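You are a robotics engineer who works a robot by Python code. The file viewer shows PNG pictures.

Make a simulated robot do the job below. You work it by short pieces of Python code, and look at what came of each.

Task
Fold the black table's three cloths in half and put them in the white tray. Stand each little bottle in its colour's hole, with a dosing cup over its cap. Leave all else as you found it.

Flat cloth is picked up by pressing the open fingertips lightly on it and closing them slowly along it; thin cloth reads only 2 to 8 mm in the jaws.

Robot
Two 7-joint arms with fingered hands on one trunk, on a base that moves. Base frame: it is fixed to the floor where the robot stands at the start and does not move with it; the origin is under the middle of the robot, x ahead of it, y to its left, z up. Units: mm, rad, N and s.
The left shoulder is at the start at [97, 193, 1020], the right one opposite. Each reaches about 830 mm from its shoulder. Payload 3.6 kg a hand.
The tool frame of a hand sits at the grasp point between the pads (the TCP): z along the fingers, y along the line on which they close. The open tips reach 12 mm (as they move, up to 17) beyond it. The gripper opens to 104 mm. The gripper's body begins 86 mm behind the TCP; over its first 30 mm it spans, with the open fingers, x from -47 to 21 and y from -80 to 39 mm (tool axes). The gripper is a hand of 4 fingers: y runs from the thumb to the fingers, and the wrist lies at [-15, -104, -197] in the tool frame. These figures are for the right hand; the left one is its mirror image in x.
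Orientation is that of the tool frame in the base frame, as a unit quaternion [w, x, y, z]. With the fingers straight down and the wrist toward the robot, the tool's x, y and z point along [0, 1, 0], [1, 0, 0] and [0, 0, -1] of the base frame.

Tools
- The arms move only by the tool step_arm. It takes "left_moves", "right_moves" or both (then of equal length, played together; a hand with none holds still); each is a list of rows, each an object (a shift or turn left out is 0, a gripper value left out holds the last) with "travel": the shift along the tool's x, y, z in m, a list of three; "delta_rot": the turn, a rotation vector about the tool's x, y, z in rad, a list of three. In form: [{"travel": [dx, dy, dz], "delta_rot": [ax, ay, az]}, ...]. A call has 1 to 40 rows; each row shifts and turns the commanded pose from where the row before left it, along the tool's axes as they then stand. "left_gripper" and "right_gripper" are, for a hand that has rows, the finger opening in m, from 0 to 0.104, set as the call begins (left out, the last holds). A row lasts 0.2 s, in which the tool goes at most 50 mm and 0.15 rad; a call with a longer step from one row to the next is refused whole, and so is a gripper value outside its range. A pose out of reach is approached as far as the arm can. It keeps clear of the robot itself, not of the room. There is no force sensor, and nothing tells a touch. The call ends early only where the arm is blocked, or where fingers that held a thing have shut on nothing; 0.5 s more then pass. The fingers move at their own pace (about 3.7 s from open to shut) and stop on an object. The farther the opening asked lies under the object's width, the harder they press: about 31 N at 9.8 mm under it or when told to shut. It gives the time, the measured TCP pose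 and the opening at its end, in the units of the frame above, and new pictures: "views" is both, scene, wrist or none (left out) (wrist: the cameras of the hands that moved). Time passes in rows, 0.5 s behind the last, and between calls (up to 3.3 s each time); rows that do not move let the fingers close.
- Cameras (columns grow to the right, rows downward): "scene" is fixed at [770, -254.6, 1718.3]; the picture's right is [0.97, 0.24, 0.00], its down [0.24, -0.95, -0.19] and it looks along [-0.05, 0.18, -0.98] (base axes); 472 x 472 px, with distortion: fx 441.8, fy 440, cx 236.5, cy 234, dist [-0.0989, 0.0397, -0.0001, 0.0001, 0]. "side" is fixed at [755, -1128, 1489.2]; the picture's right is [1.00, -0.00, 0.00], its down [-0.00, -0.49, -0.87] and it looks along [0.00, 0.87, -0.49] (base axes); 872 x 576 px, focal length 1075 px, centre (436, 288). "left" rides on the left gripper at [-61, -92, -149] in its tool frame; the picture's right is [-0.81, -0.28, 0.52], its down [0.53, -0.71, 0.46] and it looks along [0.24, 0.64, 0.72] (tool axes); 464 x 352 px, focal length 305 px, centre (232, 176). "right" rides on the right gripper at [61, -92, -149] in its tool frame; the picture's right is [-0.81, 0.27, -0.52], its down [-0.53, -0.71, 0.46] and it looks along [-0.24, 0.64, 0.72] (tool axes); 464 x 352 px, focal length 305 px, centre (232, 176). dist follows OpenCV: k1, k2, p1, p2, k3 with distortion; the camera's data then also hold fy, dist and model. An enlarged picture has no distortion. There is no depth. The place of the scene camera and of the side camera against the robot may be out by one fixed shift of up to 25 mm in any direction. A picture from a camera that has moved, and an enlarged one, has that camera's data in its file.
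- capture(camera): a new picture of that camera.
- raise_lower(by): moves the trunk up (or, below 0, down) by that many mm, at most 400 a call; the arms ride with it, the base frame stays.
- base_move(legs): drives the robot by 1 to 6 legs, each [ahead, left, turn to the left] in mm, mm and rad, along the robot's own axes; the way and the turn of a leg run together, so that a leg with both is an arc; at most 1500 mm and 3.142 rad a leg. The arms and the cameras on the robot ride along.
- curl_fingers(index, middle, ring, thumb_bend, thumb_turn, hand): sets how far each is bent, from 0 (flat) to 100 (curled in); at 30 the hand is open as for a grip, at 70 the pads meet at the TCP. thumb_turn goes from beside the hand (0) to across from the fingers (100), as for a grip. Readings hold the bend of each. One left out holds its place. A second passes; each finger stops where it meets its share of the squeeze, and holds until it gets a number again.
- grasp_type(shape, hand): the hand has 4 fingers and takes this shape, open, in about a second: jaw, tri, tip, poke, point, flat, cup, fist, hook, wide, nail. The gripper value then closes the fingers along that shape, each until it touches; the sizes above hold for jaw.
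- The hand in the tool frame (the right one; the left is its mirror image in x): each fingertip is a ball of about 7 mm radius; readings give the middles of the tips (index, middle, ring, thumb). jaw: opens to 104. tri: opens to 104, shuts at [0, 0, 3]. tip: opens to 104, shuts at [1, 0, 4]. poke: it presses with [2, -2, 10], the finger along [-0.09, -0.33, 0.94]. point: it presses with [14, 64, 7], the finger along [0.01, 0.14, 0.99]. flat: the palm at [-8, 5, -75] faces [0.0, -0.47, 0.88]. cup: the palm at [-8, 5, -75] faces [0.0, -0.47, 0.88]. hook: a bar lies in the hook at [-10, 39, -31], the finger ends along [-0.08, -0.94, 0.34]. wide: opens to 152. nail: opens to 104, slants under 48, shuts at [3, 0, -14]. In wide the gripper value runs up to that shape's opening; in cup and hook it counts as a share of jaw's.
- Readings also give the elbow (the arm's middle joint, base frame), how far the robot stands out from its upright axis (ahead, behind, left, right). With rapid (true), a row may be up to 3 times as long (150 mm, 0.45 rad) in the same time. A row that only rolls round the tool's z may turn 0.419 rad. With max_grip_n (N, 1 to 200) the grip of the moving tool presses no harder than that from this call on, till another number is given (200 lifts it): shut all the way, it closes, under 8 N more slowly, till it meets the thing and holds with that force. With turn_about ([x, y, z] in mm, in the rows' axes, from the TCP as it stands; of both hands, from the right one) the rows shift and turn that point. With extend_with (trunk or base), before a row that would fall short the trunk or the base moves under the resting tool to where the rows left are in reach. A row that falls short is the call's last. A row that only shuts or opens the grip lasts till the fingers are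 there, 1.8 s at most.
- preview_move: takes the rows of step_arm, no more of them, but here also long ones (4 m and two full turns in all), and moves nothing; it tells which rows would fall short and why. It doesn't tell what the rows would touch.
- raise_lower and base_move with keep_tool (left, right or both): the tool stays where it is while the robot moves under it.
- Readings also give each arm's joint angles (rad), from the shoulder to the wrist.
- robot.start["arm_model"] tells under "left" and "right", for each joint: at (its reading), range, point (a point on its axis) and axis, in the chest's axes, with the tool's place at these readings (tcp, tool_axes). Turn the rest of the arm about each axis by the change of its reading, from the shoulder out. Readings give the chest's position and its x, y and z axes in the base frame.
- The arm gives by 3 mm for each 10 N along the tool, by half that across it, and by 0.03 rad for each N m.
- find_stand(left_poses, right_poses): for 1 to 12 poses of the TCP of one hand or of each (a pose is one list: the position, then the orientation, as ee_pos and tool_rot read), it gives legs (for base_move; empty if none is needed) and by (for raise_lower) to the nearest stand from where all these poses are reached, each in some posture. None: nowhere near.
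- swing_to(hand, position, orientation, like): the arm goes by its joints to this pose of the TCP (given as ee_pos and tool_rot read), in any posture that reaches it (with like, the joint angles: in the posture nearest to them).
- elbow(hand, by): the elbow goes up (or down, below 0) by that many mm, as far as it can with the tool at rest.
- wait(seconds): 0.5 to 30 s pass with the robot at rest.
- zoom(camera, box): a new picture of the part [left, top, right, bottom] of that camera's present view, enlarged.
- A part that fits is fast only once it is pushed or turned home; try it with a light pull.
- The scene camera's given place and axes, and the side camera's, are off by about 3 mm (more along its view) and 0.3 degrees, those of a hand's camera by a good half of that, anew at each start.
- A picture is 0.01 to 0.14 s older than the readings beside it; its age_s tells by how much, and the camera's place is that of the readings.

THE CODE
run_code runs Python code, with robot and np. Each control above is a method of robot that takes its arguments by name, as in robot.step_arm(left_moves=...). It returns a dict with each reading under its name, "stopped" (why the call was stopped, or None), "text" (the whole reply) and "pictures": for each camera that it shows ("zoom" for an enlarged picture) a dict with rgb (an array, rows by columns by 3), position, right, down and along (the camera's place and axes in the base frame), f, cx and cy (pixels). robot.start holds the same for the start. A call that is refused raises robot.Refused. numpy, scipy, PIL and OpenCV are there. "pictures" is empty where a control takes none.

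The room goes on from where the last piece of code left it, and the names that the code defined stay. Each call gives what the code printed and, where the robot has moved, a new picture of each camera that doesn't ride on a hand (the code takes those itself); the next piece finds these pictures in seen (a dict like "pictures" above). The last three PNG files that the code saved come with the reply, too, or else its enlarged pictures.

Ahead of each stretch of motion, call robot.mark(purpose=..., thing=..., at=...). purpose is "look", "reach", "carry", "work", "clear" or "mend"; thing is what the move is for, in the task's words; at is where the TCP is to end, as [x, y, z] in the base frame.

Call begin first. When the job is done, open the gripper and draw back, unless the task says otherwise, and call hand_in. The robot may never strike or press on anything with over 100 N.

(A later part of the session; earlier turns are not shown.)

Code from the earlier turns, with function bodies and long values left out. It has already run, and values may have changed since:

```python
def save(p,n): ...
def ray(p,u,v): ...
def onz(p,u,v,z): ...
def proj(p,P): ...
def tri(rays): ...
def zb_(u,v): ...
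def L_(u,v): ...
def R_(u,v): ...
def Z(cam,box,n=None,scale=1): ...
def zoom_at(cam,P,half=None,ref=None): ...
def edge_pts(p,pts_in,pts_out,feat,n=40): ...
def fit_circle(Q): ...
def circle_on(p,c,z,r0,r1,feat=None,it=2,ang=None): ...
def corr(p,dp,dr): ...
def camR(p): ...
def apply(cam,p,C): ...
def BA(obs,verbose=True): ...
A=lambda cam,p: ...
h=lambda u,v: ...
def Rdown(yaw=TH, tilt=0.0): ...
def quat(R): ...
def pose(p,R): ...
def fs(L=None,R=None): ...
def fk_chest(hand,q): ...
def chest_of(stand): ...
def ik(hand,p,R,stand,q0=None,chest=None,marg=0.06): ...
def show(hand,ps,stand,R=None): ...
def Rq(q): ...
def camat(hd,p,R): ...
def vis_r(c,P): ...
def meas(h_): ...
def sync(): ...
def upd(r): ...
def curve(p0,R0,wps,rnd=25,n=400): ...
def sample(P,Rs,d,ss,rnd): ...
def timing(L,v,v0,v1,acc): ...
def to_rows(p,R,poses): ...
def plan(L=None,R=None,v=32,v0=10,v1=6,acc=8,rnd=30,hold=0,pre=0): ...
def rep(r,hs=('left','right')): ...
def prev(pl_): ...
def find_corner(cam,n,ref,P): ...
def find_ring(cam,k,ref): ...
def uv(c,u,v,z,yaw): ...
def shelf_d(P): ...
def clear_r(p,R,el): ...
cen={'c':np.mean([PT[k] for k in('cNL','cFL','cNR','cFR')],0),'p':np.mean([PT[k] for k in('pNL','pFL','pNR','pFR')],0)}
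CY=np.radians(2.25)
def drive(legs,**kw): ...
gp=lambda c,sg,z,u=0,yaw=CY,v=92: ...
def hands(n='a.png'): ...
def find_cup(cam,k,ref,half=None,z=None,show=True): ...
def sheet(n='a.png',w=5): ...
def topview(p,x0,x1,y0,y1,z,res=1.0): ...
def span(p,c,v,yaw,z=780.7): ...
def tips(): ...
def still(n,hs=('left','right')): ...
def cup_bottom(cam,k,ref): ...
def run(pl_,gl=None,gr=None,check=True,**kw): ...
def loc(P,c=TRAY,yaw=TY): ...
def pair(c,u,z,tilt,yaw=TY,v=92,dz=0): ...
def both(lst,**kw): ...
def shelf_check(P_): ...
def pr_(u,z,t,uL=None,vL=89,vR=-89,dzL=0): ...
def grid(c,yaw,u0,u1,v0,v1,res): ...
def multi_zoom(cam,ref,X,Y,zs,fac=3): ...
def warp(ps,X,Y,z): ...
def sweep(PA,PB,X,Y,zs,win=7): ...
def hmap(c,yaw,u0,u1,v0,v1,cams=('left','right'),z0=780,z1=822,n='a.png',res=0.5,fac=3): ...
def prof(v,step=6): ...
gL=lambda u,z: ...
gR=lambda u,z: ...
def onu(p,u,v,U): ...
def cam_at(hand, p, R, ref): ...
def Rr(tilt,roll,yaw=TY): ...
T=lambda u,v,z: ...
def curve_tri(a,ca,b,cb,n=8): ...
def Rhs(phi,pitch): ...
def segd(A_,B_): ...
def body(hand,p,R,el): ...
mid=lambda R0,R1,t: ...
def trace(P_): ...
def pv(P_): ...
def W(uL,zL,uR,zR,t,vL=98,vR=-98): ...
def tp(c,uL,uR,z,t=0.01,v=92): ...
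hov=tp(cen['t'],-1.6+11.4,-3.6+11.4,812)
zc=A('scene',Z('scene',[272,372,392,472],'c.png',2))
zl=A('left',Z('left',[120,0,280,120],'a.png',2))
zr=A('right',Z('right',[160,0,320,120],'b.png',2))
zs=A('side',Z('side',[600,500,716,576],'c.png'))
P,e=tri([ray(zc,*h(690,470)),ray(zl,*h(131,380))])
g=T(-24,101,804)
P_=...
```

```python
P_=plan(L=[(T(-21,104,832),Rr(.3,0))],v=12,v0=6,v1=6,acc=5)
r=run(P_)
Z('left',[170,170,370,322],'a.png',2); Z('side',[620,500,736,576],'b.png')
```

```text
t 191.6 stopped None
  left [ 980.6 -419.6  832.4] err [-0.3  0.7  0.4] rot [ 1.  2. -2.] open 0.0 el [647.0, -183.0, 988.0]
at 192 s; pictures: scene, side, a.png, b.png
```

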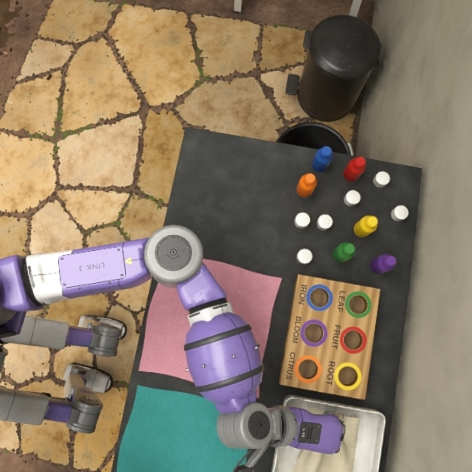

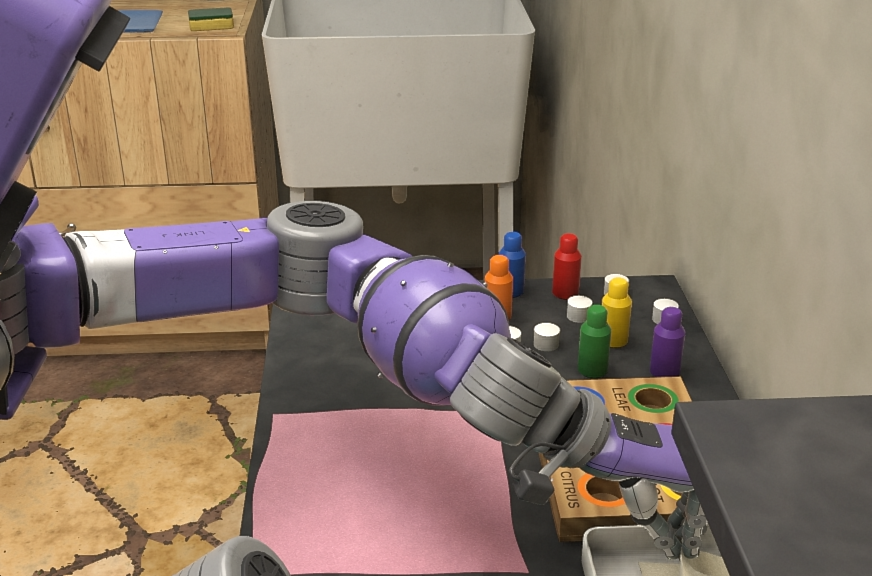

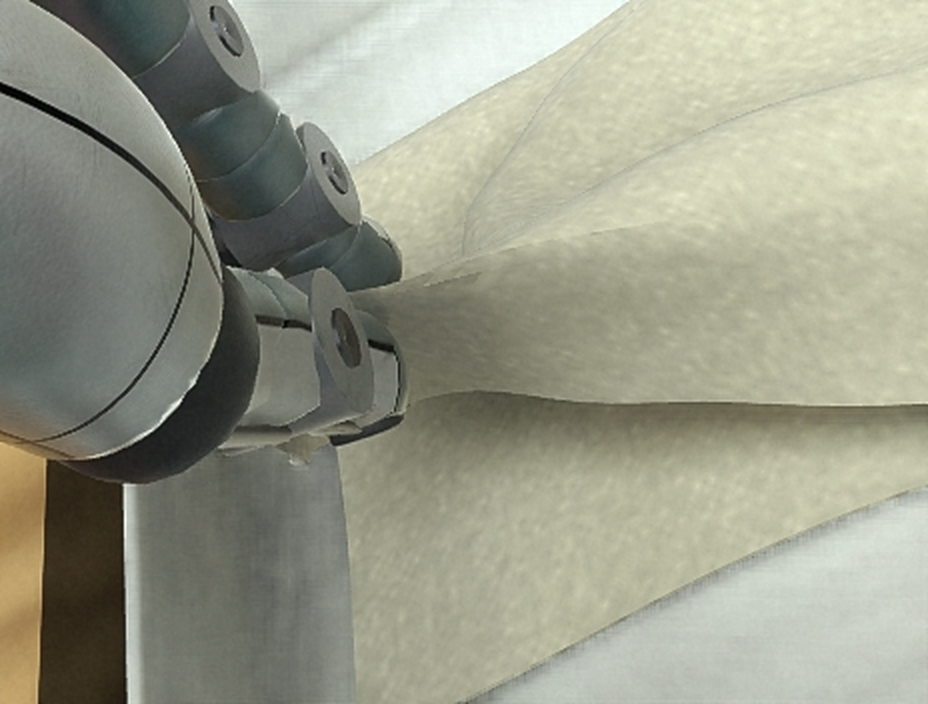

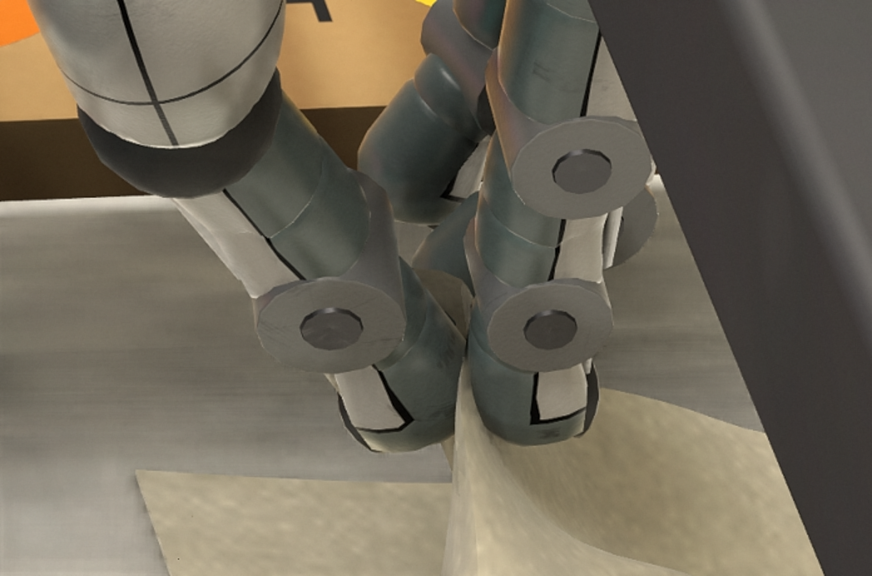

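```python
P_=plan(L=[(T(-31,108,831),Rr(.25,0))],v=8,v0=6,v1=6,acc=5)
r=run(P_,quiet=True)
robot.mark(purpose='reach',thing='teal cloth',at=[float(x) for x in hov[0][0]])
P_=plan(L=[(T(-50,106,858),Rr(.18,0)),(T(-140,92,860),Rr(.12,0)),(tp(cen['t'],25,25,840,.03)[0]),hov[0]],v=40,v0=8,v1=6,acc=8,rnd=35,pre=3)
r=run(P_,gl=56)
tips(); zc=A('scene',Z('scene',[272,372,392,472],'c.png',2)); zl=A('left',Z('left',[120,0,280,120],'a.png',2))
```

```text
t 196.7 stopped None
  left [ 741.8 -463.6  812. ] err [-0.1  0.8  0. ] rot [ 1. -3.  3.] open 54.4 el [638.0, -165.0, 985.0]
left [49.0, 48.0, 49.0, 49.0, 100.0] [[776.7, -468.8, 808.2], [776.1, -450.9, 808.1], [776.1, -434.7, 812.7], [705.8, -465.5, 808.9]]
right [48.0, 48.0, 49.0, 49.0, 100.0] [[781.8, -641.1, 809.2], [782.9, -658.2, 810.0], [783.4, -673.9, 813.1], [711.2, -649.6, 809.6]]
at 197 s; pictures: scene, side, c.png, a.png
```

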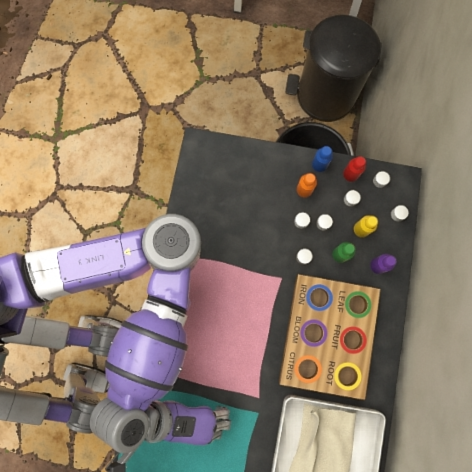

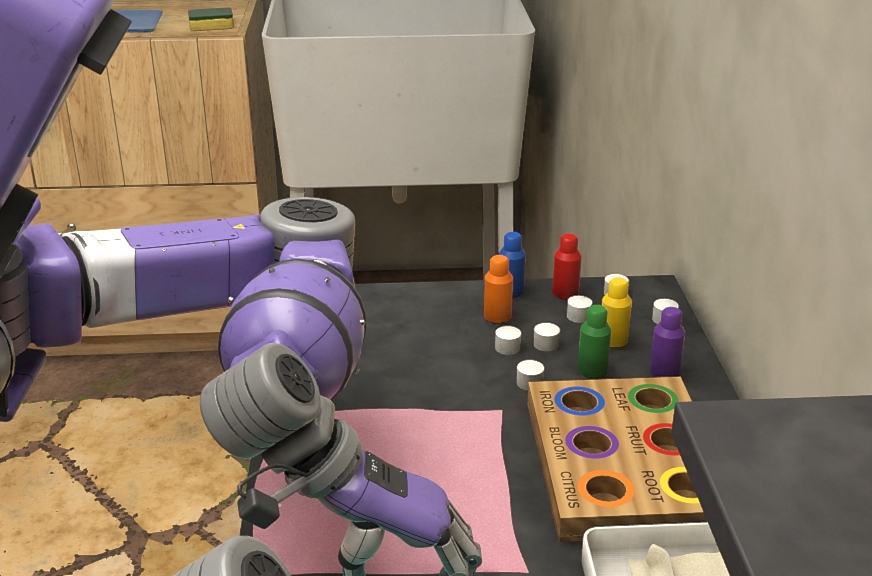

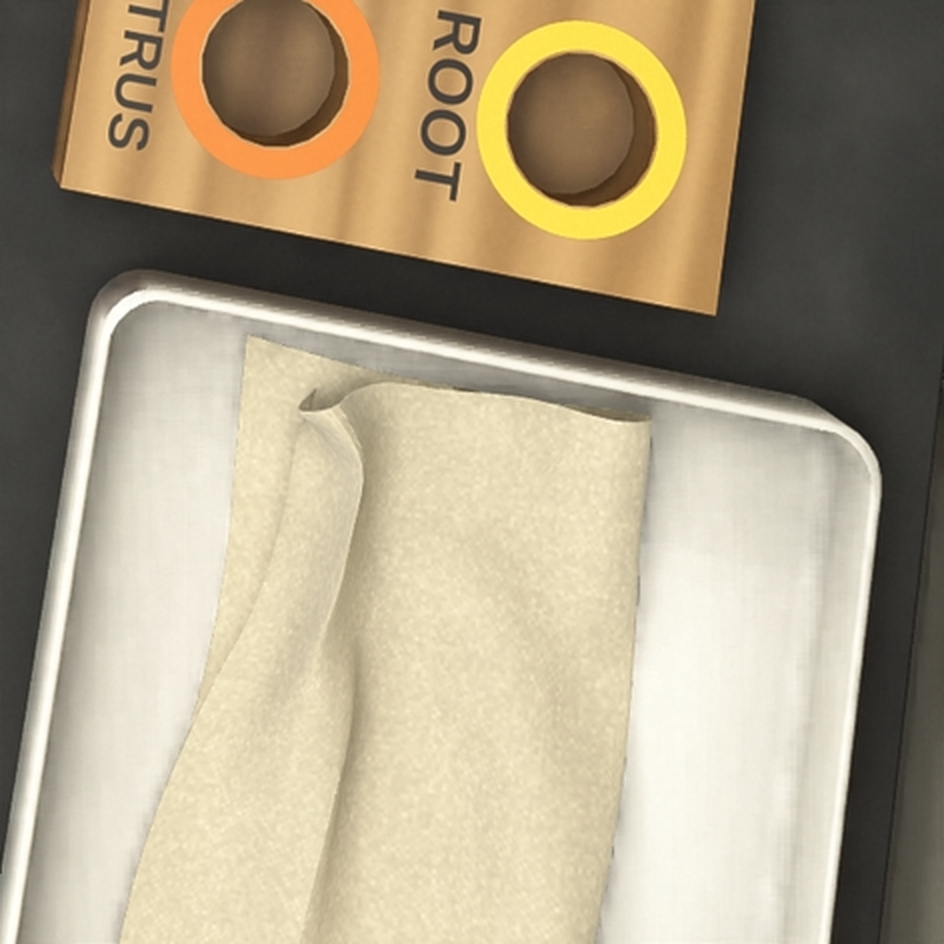

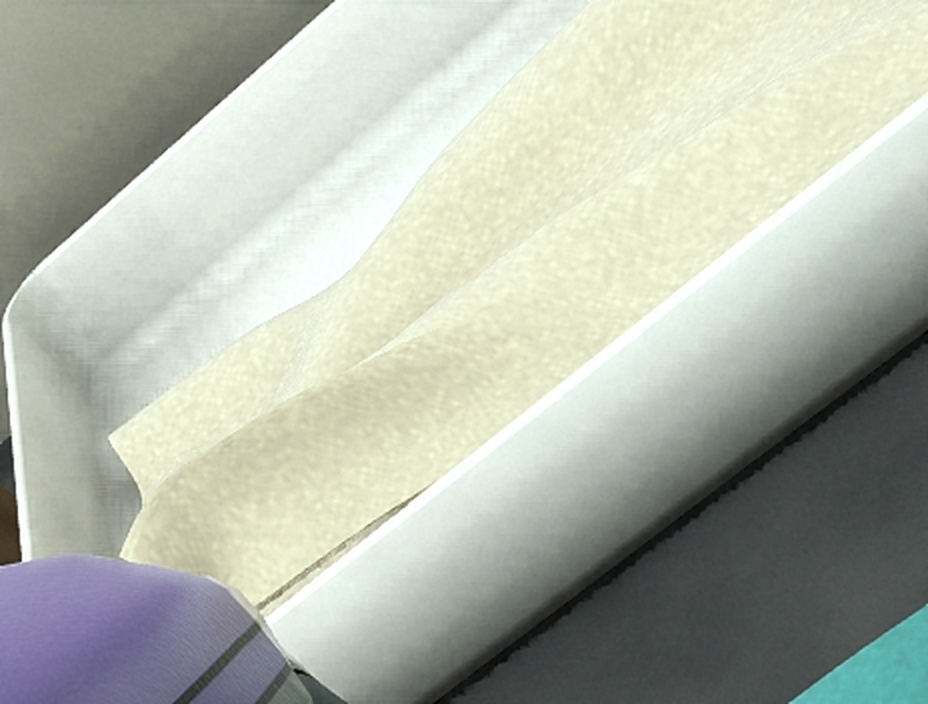

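```python
a,b=hands(); a=A('left',a);b=A('right',b)
print([loc(onz(a,*h(*x),780.7),cen['t'],CY).round(1).tolist() for x in [(432,291),(640,160),(856,3)]],[loc(onz(b,*h(x-928,y),780.7),cen['t'],CY).round(1).tolist() for x,y in [(1425,290),(1200,140),(1022,3)]])
gL=(uv(cen['t'],10.3,92,789.4,CY),Rdown(CY,0.02)); gR=(uv(cen['t'],8.2,-92,788.7,CY),Rdown(CY,0.01))
robot.mark(purpose='reach',thing='teal cloth',at=[float(x) for x in (gL[0]+gR[0])/2])
r=run(plan(L=[gL],R=[gR],v=10,v0=8,v1=2,acc=3)); tips()
```

```text
[[123.4, 98.3], [116.2, -6.0], [119.6, -99.2]] [[122.9, -96.1], [118.7, 18.5], [124.5, 98.7]]
t 198.0 stopped None
  left [ 743.  -464.4  792.1] err [ 0.6 -0.   2.7] rot [-6.  0.  3.] open 55.7 el [635.0, -164.0, 972.0]
  right [ 747.1 -647.7  791.9] err [-0.5  0.6  3.2] rot [-2.  3.  3.] open 55.4 el [577.0, -940.0, 1056.0]
left [49.0, 48.0, 49.0, 49.0, 100.0] [[777.9, -469.6, 788.6], [777.4, -451.8, 788.3], [777.3, -435.5, 792.8], [705.8, -466.4, 789.5]]
right [48.0, 48.0, 49.0, 50.0, 100.0] [[781.6, -640.7, 788.1], [782.7, -657.8, 788.9], [783.2, -673.5, 792.0], [711.0, -649.2, 788.7]]
at 198 s; pictures: scene, side, a.png
```

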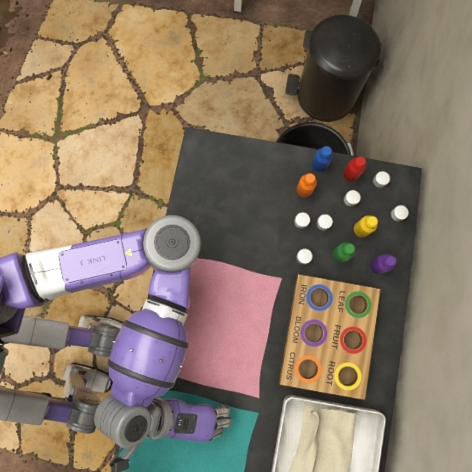

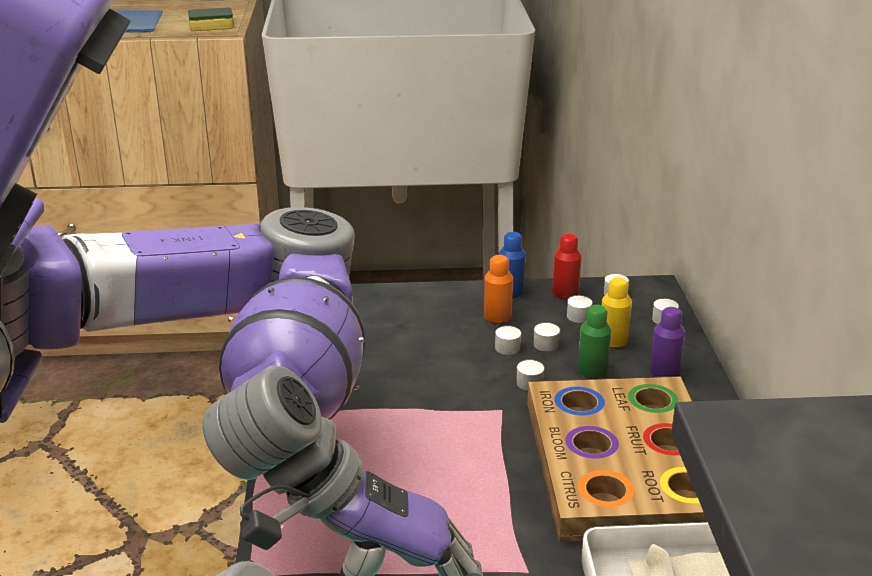

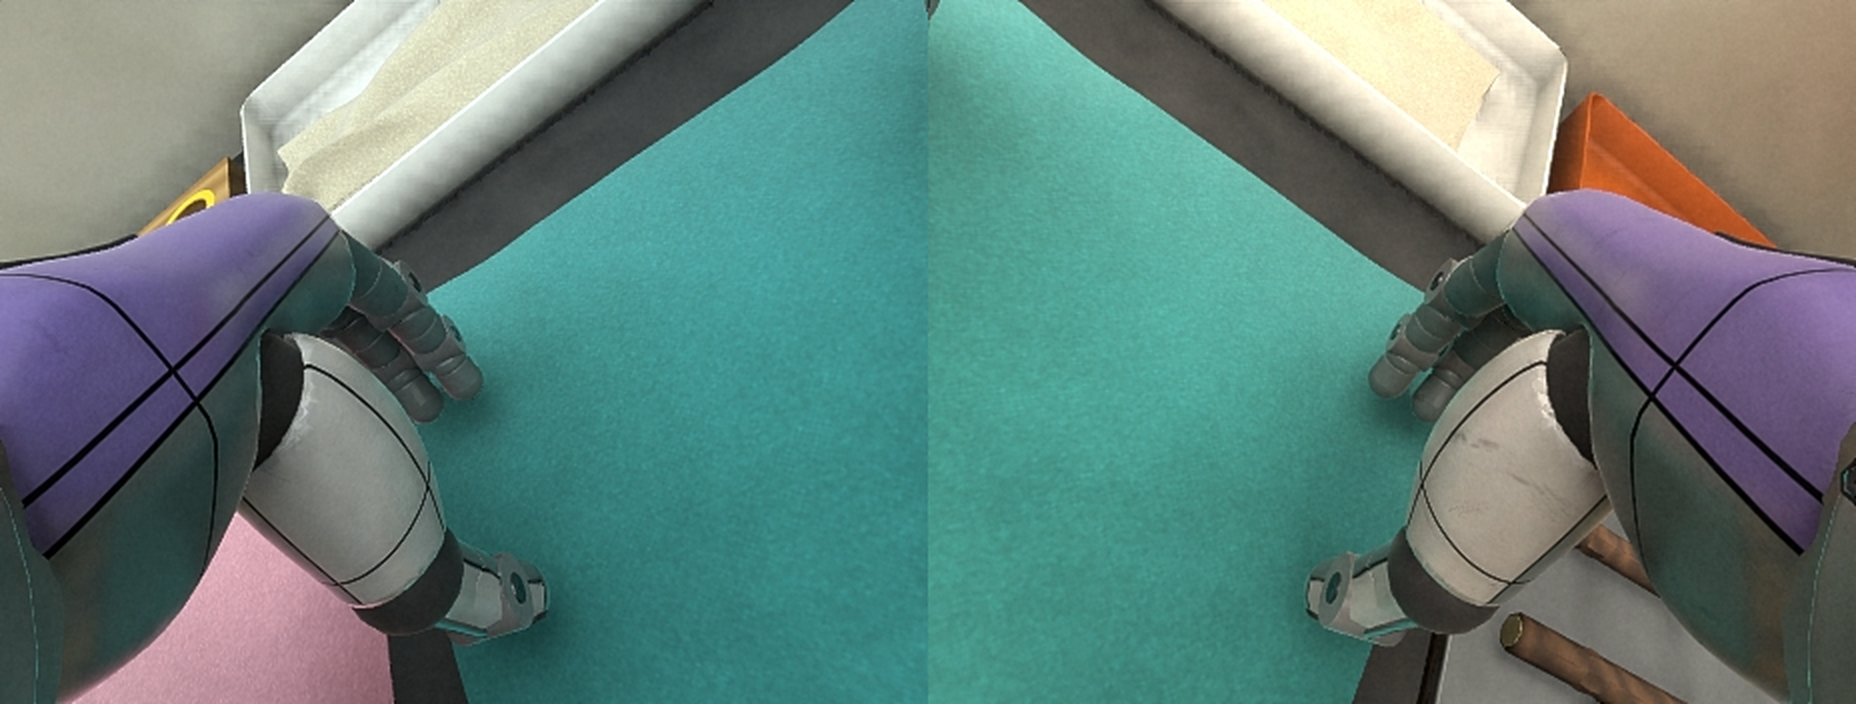

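```python
gL=(gL[0]-[0,0,0.2],Rdown(CY,0.032))
r=run({'left':[gL]*12,'right':[gR]*12},gl=0,gr=0,max_grip_n=7.9); tips()
a,b=hands(); a=A('left',a);b=A('right',b)
```

```text
t 201.4 stopped stopped in row 12 (right hand): the held thing left the tool; the commanded pose is now the measured one
  left [ 742.6 -464.5  791.1] err [ 0.2 -0.1  1.9] rot [-4.  1.  5.] open 1.9 el [635.0, -164.0, 970.0]
  right [ 748.  -647.2  792.1] err [0.4 1.1 3.4] rot [-3. -1.  3.] open 11.8 el [577.0, -940.0, 1056.0]
clock: 201.4
left_ee_pos: [742.6, -464.5, 791.1]
left_tool_rot: [0.012, 0.691, 0.722, 0.01]
left_opening: 1.9
left_shape: jaw
left_bend: [72.0, 73.0, 72.0, 62.0, 100.0]
left_fingertips: [[-5.1, -4.2, 2.3], [11.0, -4.1, 2.8], [27.3, -0.3, -0.3], [-0.3, -15.3, 2.4]]
left_joint angles: [2.019, 0.616, -1.513, 2.313, 0.74, -1.717, 1.655]
left_elbow: [635.0, -164.0, 970.0]
right_ee_pos: [748.0, -647.2, 792.1]
right_tool_rot: [0.005, 0.692, 0.722, 0.003]
right_opening: 11.8
right_shape: jaw
right_bend: [72.0, 67.0, 72.0, 58.0, 100.0]
right_fingertips: [[5.9, -4.3, 2.4], [-10.7, 10.7, 4.0], [-26.9, 0.4, 0.9], [0.9, -23.4, 3.7]]
right_joint angles: [2.431, 0.929, -1.944, 2.384, -2.302, 1.286, -1.564]
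right_elbow: [577.0, -940.0, 1056.0]
left joints allow a turn about the tool's z of: [4.363, -1.396]
right joints allow a turn about the tool's z of: [5.236, -0.873]
trunk travel left (down, up): [-249.0, 288.0]
robot x, y, heading: [271.3, -512.5, 0.005]
stands out: [530.0, 290.0, 410.0, 500.0]
chest position: [353.9, -514.4, 1033.1]
chest axes: [[0.8004, 0.0027, -0.5995], [-0.0034, 1.0, 0.0], [0.5995, 0.002, 0.8004]]
stopped in row 12 (right hand): the held thing left the tool; the commanded pose is now the measured one
resync left
resync right
left [72.0, 73.0, 72.0, 62.0, 100.0] [[738.7, -469.8, 788.7], [738.1, -453.7, 788.1], [741.1, -437.2, 791.3], [727.4, -465.5, 788.2]]
right [72.0, 67.0, 72.0, 58.0, 100.0] [[743.5, -641.5, 789.6], [759.2, -657.4, 788.3], [749.6, -674.1, 791.3], [724.6, -647.3, 788.1]]
at 201 s; pictures: scene, side, a.png
```

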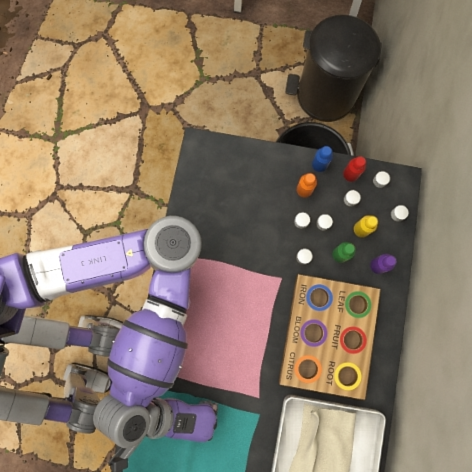

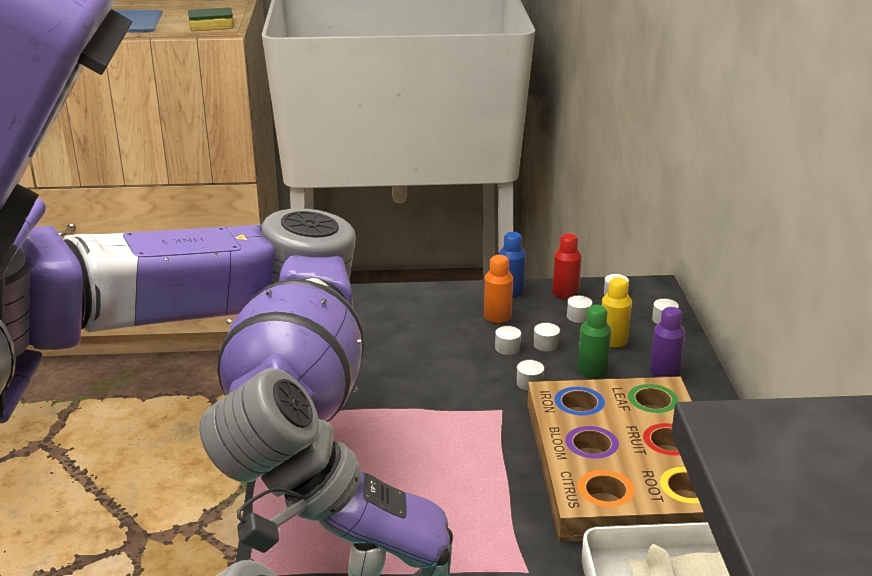

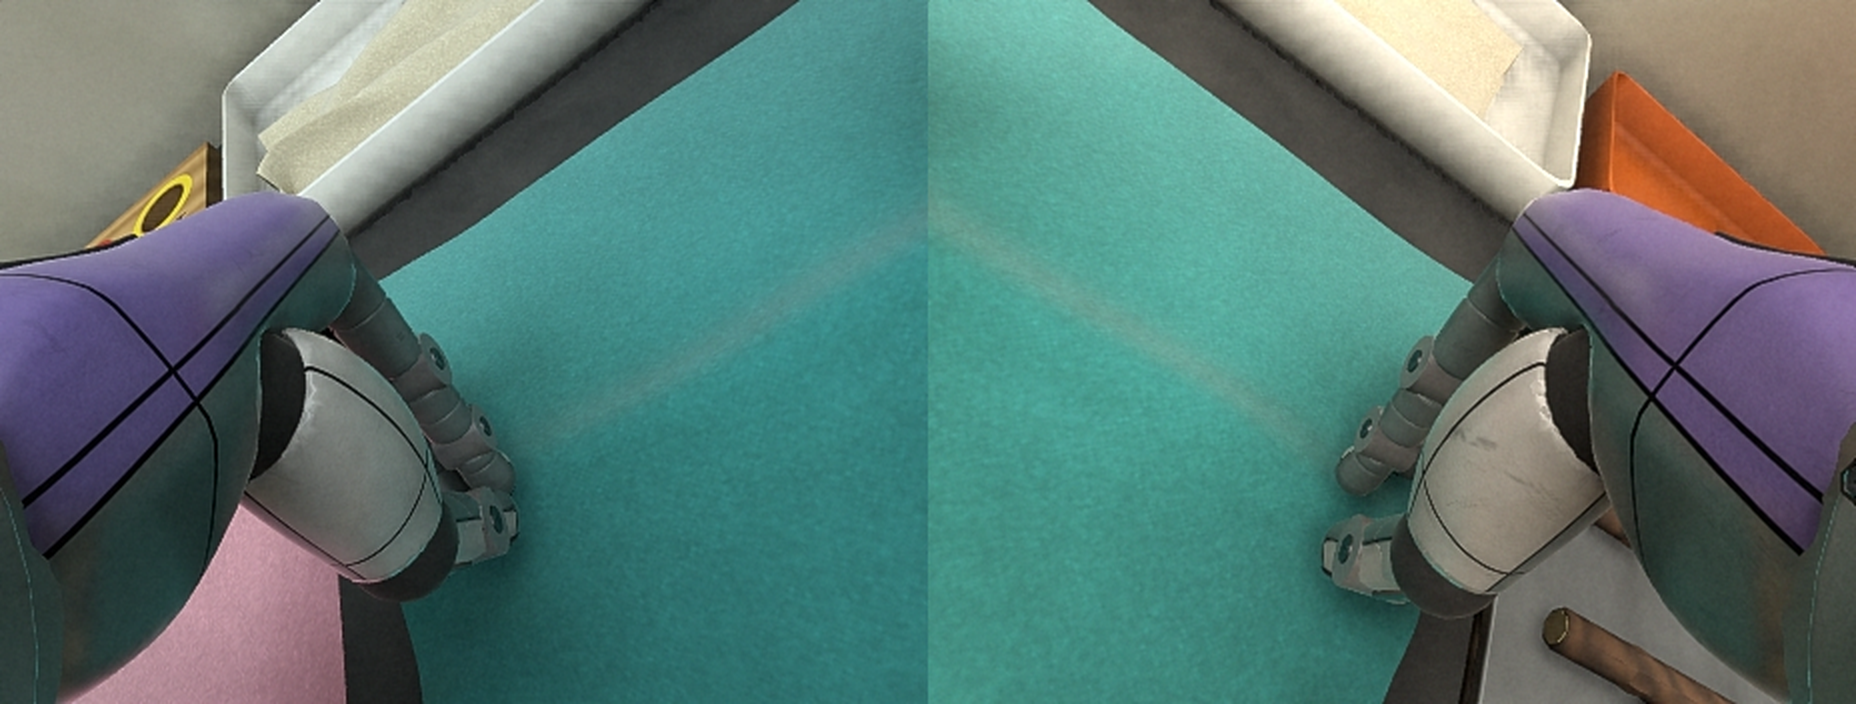

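```python
us,vs,Hm,Sc=hmap(cen['t'],CY,-70,130,-130,130,z0=776,z1=812,n='c.png')
for v in (50,25,0,-25,-50):
    i=np.argmin(abs(vs-v)); print(v,[(int(us[j]),int(Hm[i,j])) for j in range(60,280,10) if Sc[i,j]>0.35])
print([loc(onz(a,*h(*x),780.7),cen['t'],CY).round(1).tolist() for x in [(383,280),(600,140),(798,3)]],[loc(onz(b,*h(x-928,y),780.7),cen['t'],CY).round(1).tolist() for x,y in [(1470,283),(1280,143),(1090,3)]])
Z('left',[190,170,330,310],'a.png',2); Z('right',[130,170,270,310],'b.png',2)
```

```text
50 [(25, 780), (30, 780), (35, 780), (40, 780), (45, 780), (50, 780), (55, 780), (60, 780), (65, 780)]
25 [(-10, 785), (-5, 785), (0, 786), (5, 786), (10, 784), (15, 782), (20, 781), (25, 780), (30, 779), (40, 781), (45, 780), (50, 780), (55, 780), (60, 780), (65, 780)]
0 [(-30, 780), (-25, 781), (-20, 781), (-15, 781), (-10, 783), (-5, 785), (0, 786), (5, 786), (10, 785), (15, 782), (20, 781), (25, 780), (30, 780), (35, 780), (40, 780), (45, 780), (50, 780)]
-25 [(0, 786), (5, 787), (10, 785), (15, 783), (20, 781), (25, 780), (45, 780), (50, 780), (55, 780), (60, 780), (65, 780)]
-50 [(35, 781), (40, 780), (45, 780), (50, 780), (55, 780), (60, 780), (65, 780)]
[[128.0, 110.4], [119.9, 2.7], [118.4, -78.5]] [[120.9, -105.9], [122.1, -8.2], [123.1, 73.9]]
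at 201 s; pictures: c.png, a.png, b.png
```

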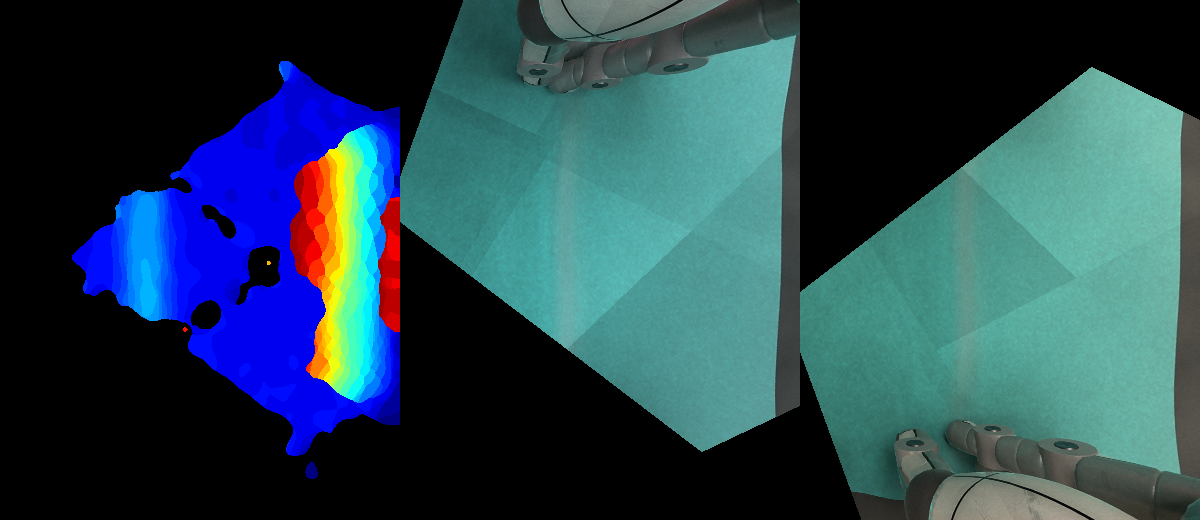

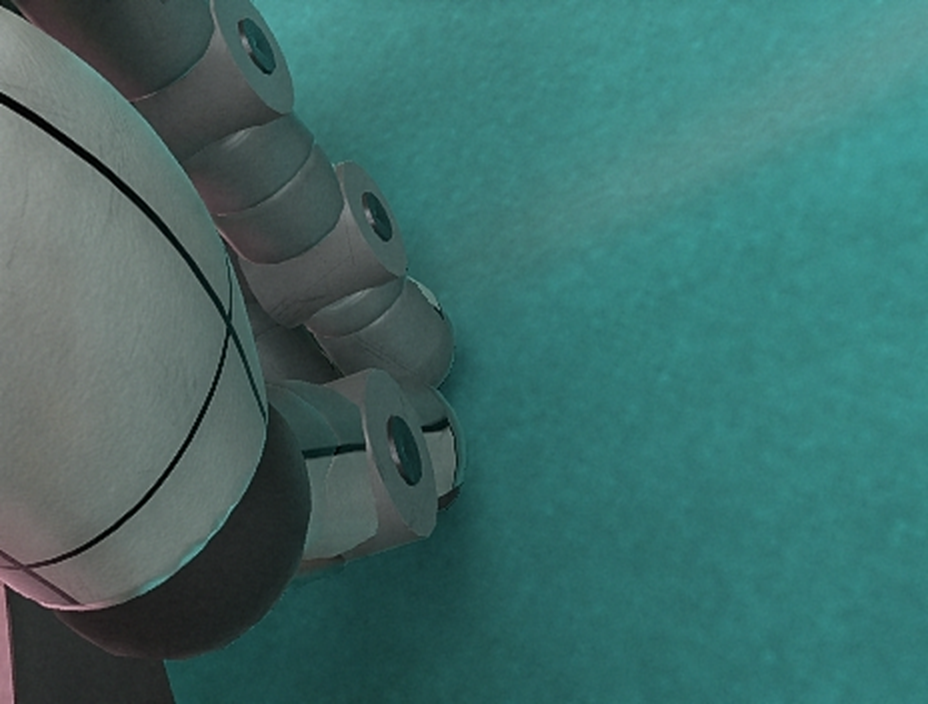

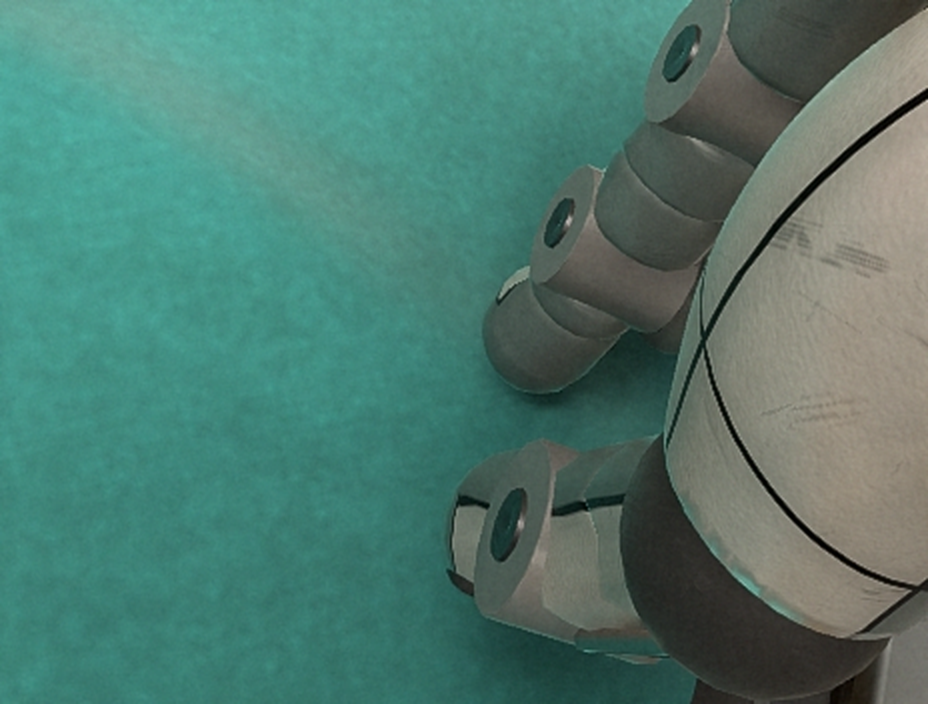

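```python
robot.mark(purpose='mend',thing='teal cloth',at=[float(x) for x in uv(cen['t'],3,0,789,CY)])
up=plan(L=[(uv(cen['t'],4,92,801,CY),Rdown(CY,0.02))],R=[(uv(cen['t'],3,-92,801,CY),Rdown(CY,0.012))],v=10,v0=8,v1=6)
r=run(up,quiet=True)
r=run(still(4),gl=90,gr=90); tips()
a,b=hands(); a=A('left',a);b=A('right',b)
```

```text
t 205.1 stopped None
  left [ 736.4 -464.4  800.6] err [ 0.2  0.2 -0.4] rot [-2.  2.  0.] open 90.9 el [636.0, -165.0, 975.0]
  right [ 741.5 -647.9  800. ] err [-0.9  0.6 -1. ] rot [-2.  2.  3.] open 90.2 el [574.0, -942.0, 1059.0]
left [35.0, 36.0, 35.0, 35.0, 98.0] [[789.5, -468.3, 796.9], [788.0, -452.1, 797.4], [788.1, -435.3, 801.4], [683.4, -466.9, 796.8]]
right [36.0, 35.0, 35.0, 37.0, 98.0] [[789.3, -640.4, 794.4], [793.4, -655.8, 797.3], [794.7, -672.7, 800.1], [688.7, -649.6, 797.2]]
at 205 s; pictures: scene, side, a.png
```

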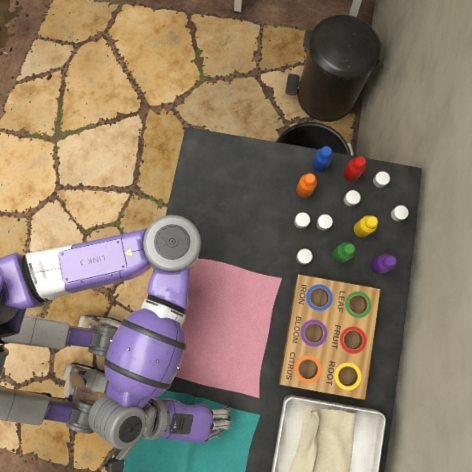

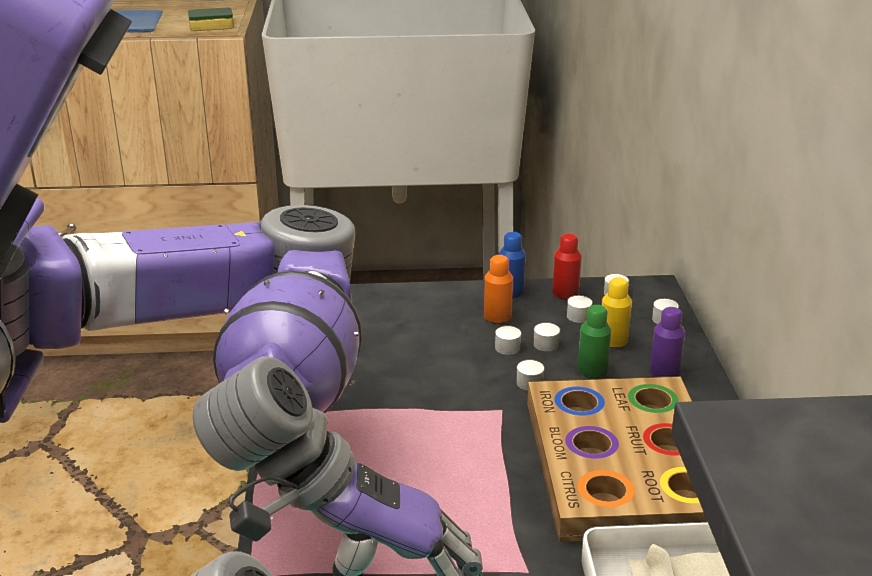

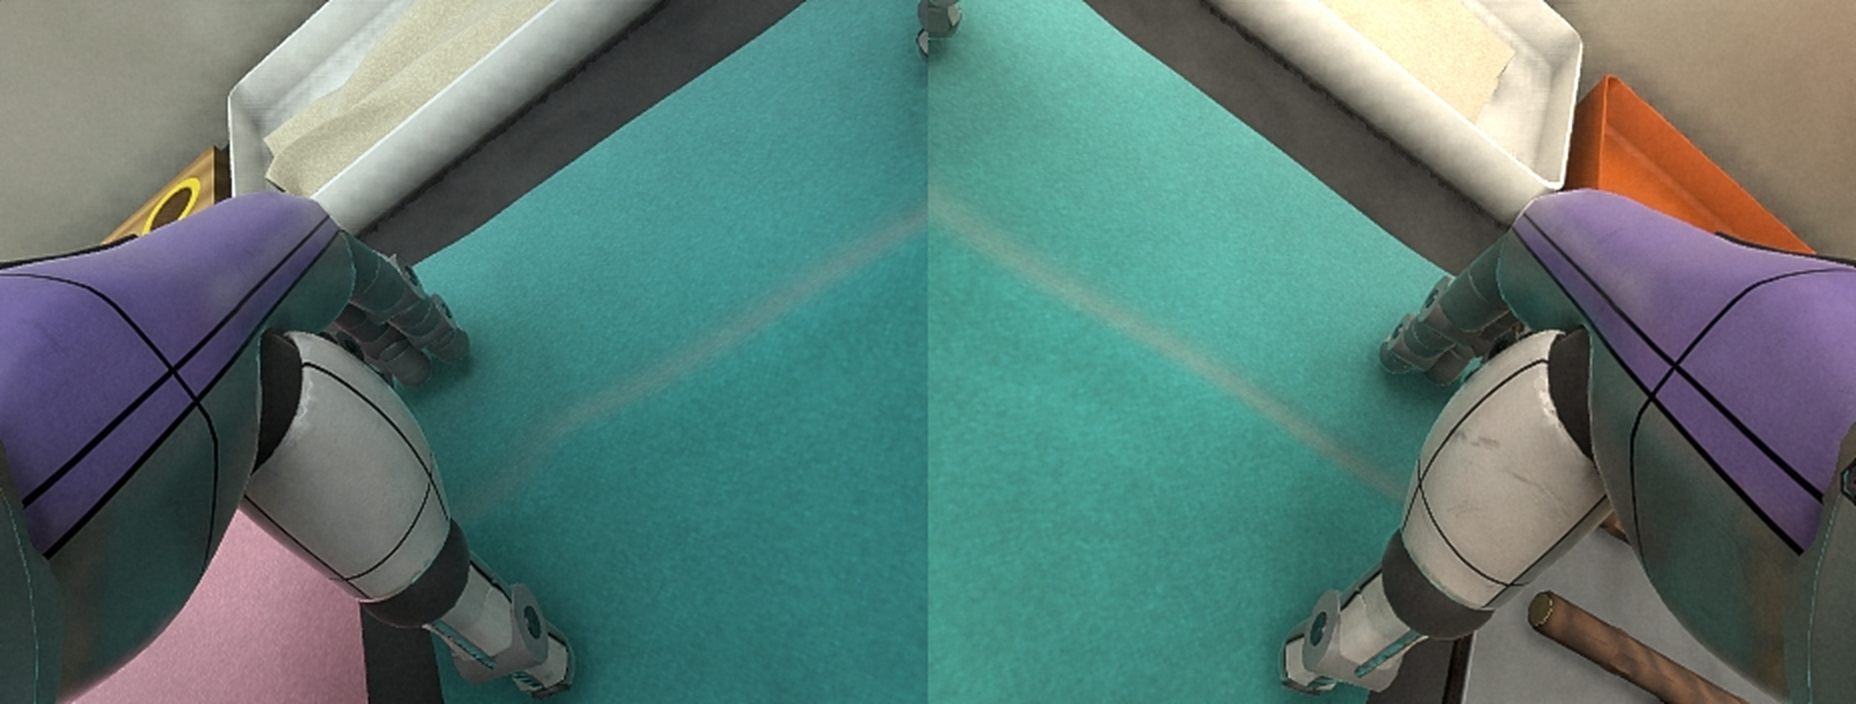

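```python
gL=(uv(cen['t'],4,92,788.8,CY),Rdown(CY,0.02)); gR=(uv(cen['t'],4,-92,788.8,CY),Rdown(CY,0.014))
r=run(plan(L=[gL],R=[gR],v=8,v0=7,v1=2,acc=3)); tips()
r=run(still(18),gl=0,gr=0,max_grip_n=7.9,quiet=True); tips()
a,b=hands(); a=A('left',a);b=A('right',b)
```

```text
t 206.2 stopped None
  left [ 736.6 -464.6  791.2] err [0.4 0.  2.4] rot [-3.  3.  0.] open 90.9 el [635.0, -164.0, 969.0]
  right [ 742.9 -647.5  790.9] err [-0.5  1.   2.1] rot [-3.  3.  3.] open 85.1 el [576.0, -941.0, 1053.0]
left [35.0, 36.0, 35.0, 35.0, 98.0] [[789.7, -468.5, 787.4], [788.2, -452.3, 787.9], [788.3, -435.5, 791.9], [683.6, -467.1, 787.5]]
right [35.0, 35.0, 35.0, 37.0, 98.0] [[796.6, -639.5, 789.2], [795.7, -655.8, 789.1], [796.1, -672.3, 791.1], [689.8, -650.0, 788.4]]
left [73.0, 71.0, 71.0, 62.0, 100.0] [[731.0, -470.6, 789.4], [738.9, -455.6, 789.9], [733.7, -436.6, 790.4], [716.0, -465.5, 788.9]]
right [71.0, 68.0, 71.0, 65.0, 100.0] [[738.8, -641.4, 789.4], [751.0, -657.1, 789.7], [745.4, -673.9, 791.2], [725.1, -647.9, 788.3]]
at 213 s; pictures: scene, side, a.png
```

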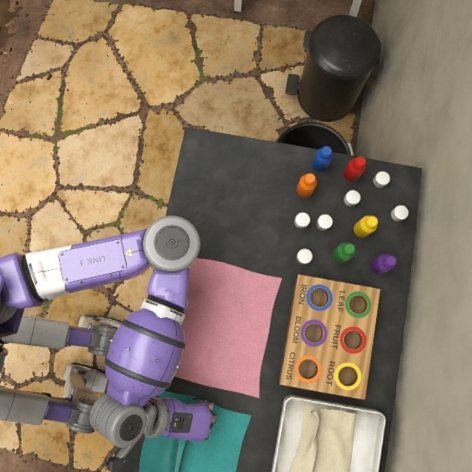

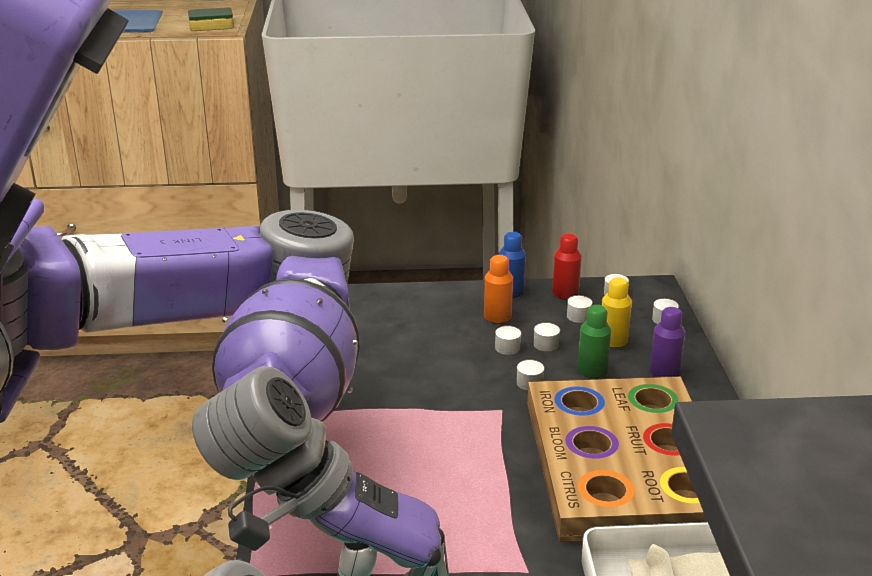

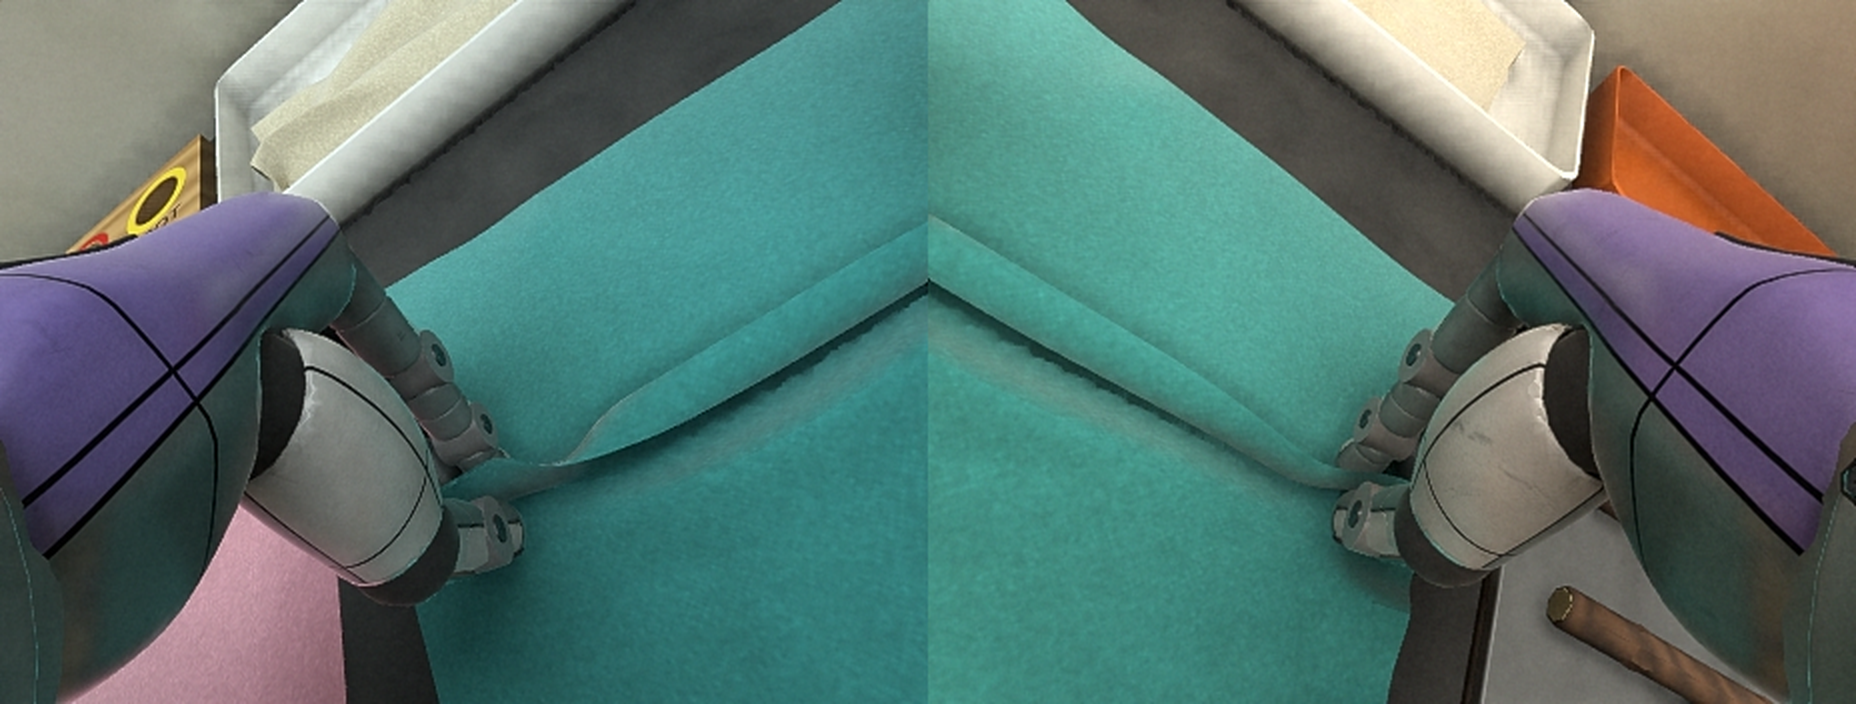

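```python
print([loc(onz(a,*h(*x),780.7),cen['t'],CY).round(1).tolist() for x in [(390,285),(600,150),(840,3)]],[loc(onz(b,*h(x-928,y),780.7),cen['t'],CY).round(1).tolist() for x,y in [(1452,300),(1280,153),(1070,3)]])
robot.mark(purpose='work',thing='teal cloth',at=[float(x) for x in uv(cen['t'],3,0,845,CY)])
P_=both([tp(cen['t'],4,4,800,.02),tp(cen['t'],6,6,848,.06)],v=16,v0=3,v1=10,acc=3,rnd=5)
r=run(P_); tips()
a,b=hands(); a=A('left',a);b=A('right',b); zc=A('scene',Z('scene',[100,352,270,472],'c.png',2))
```

```text
[[112.5, 106.3], [104.9, 4.5], [94.8, -84.9]] [[96.9, -99.3], [109.3, -9.7], [108.8, 78.3]]
t 215.4 stopped None
  left [ 737.9 -464.6  847.8] err [-0.3 -0.1 -0.2] rot [-3. -1. -1.] open 5.8 el [641.0, -167.0, 1001.0]
  right [ 744.4 -647.7  847.4] err [-1.   0.7 -0.6] rot [ 3. 11. -1.] open 1.3 el [564.0, -947.0, 1077.0]
left [72.0, 71.0, 71.0, 62.0, 100.0] [[734.7, -471.0, 845.4], [742.2, -455.0, 846.4], [737.0, -436.0, 846.6], [721.3, -465.2, 845.3]]
right [71.0, 70.0, 72.0, 67.0, 100.0] [[744.8, -641.1, 843.4], [753.2, -658.5, 845.1], [745.2, -674.9, 846.4], [732.5, -649.3, 843.6]]
at 215 s; pictures: scene, side, a.png, c.png
```

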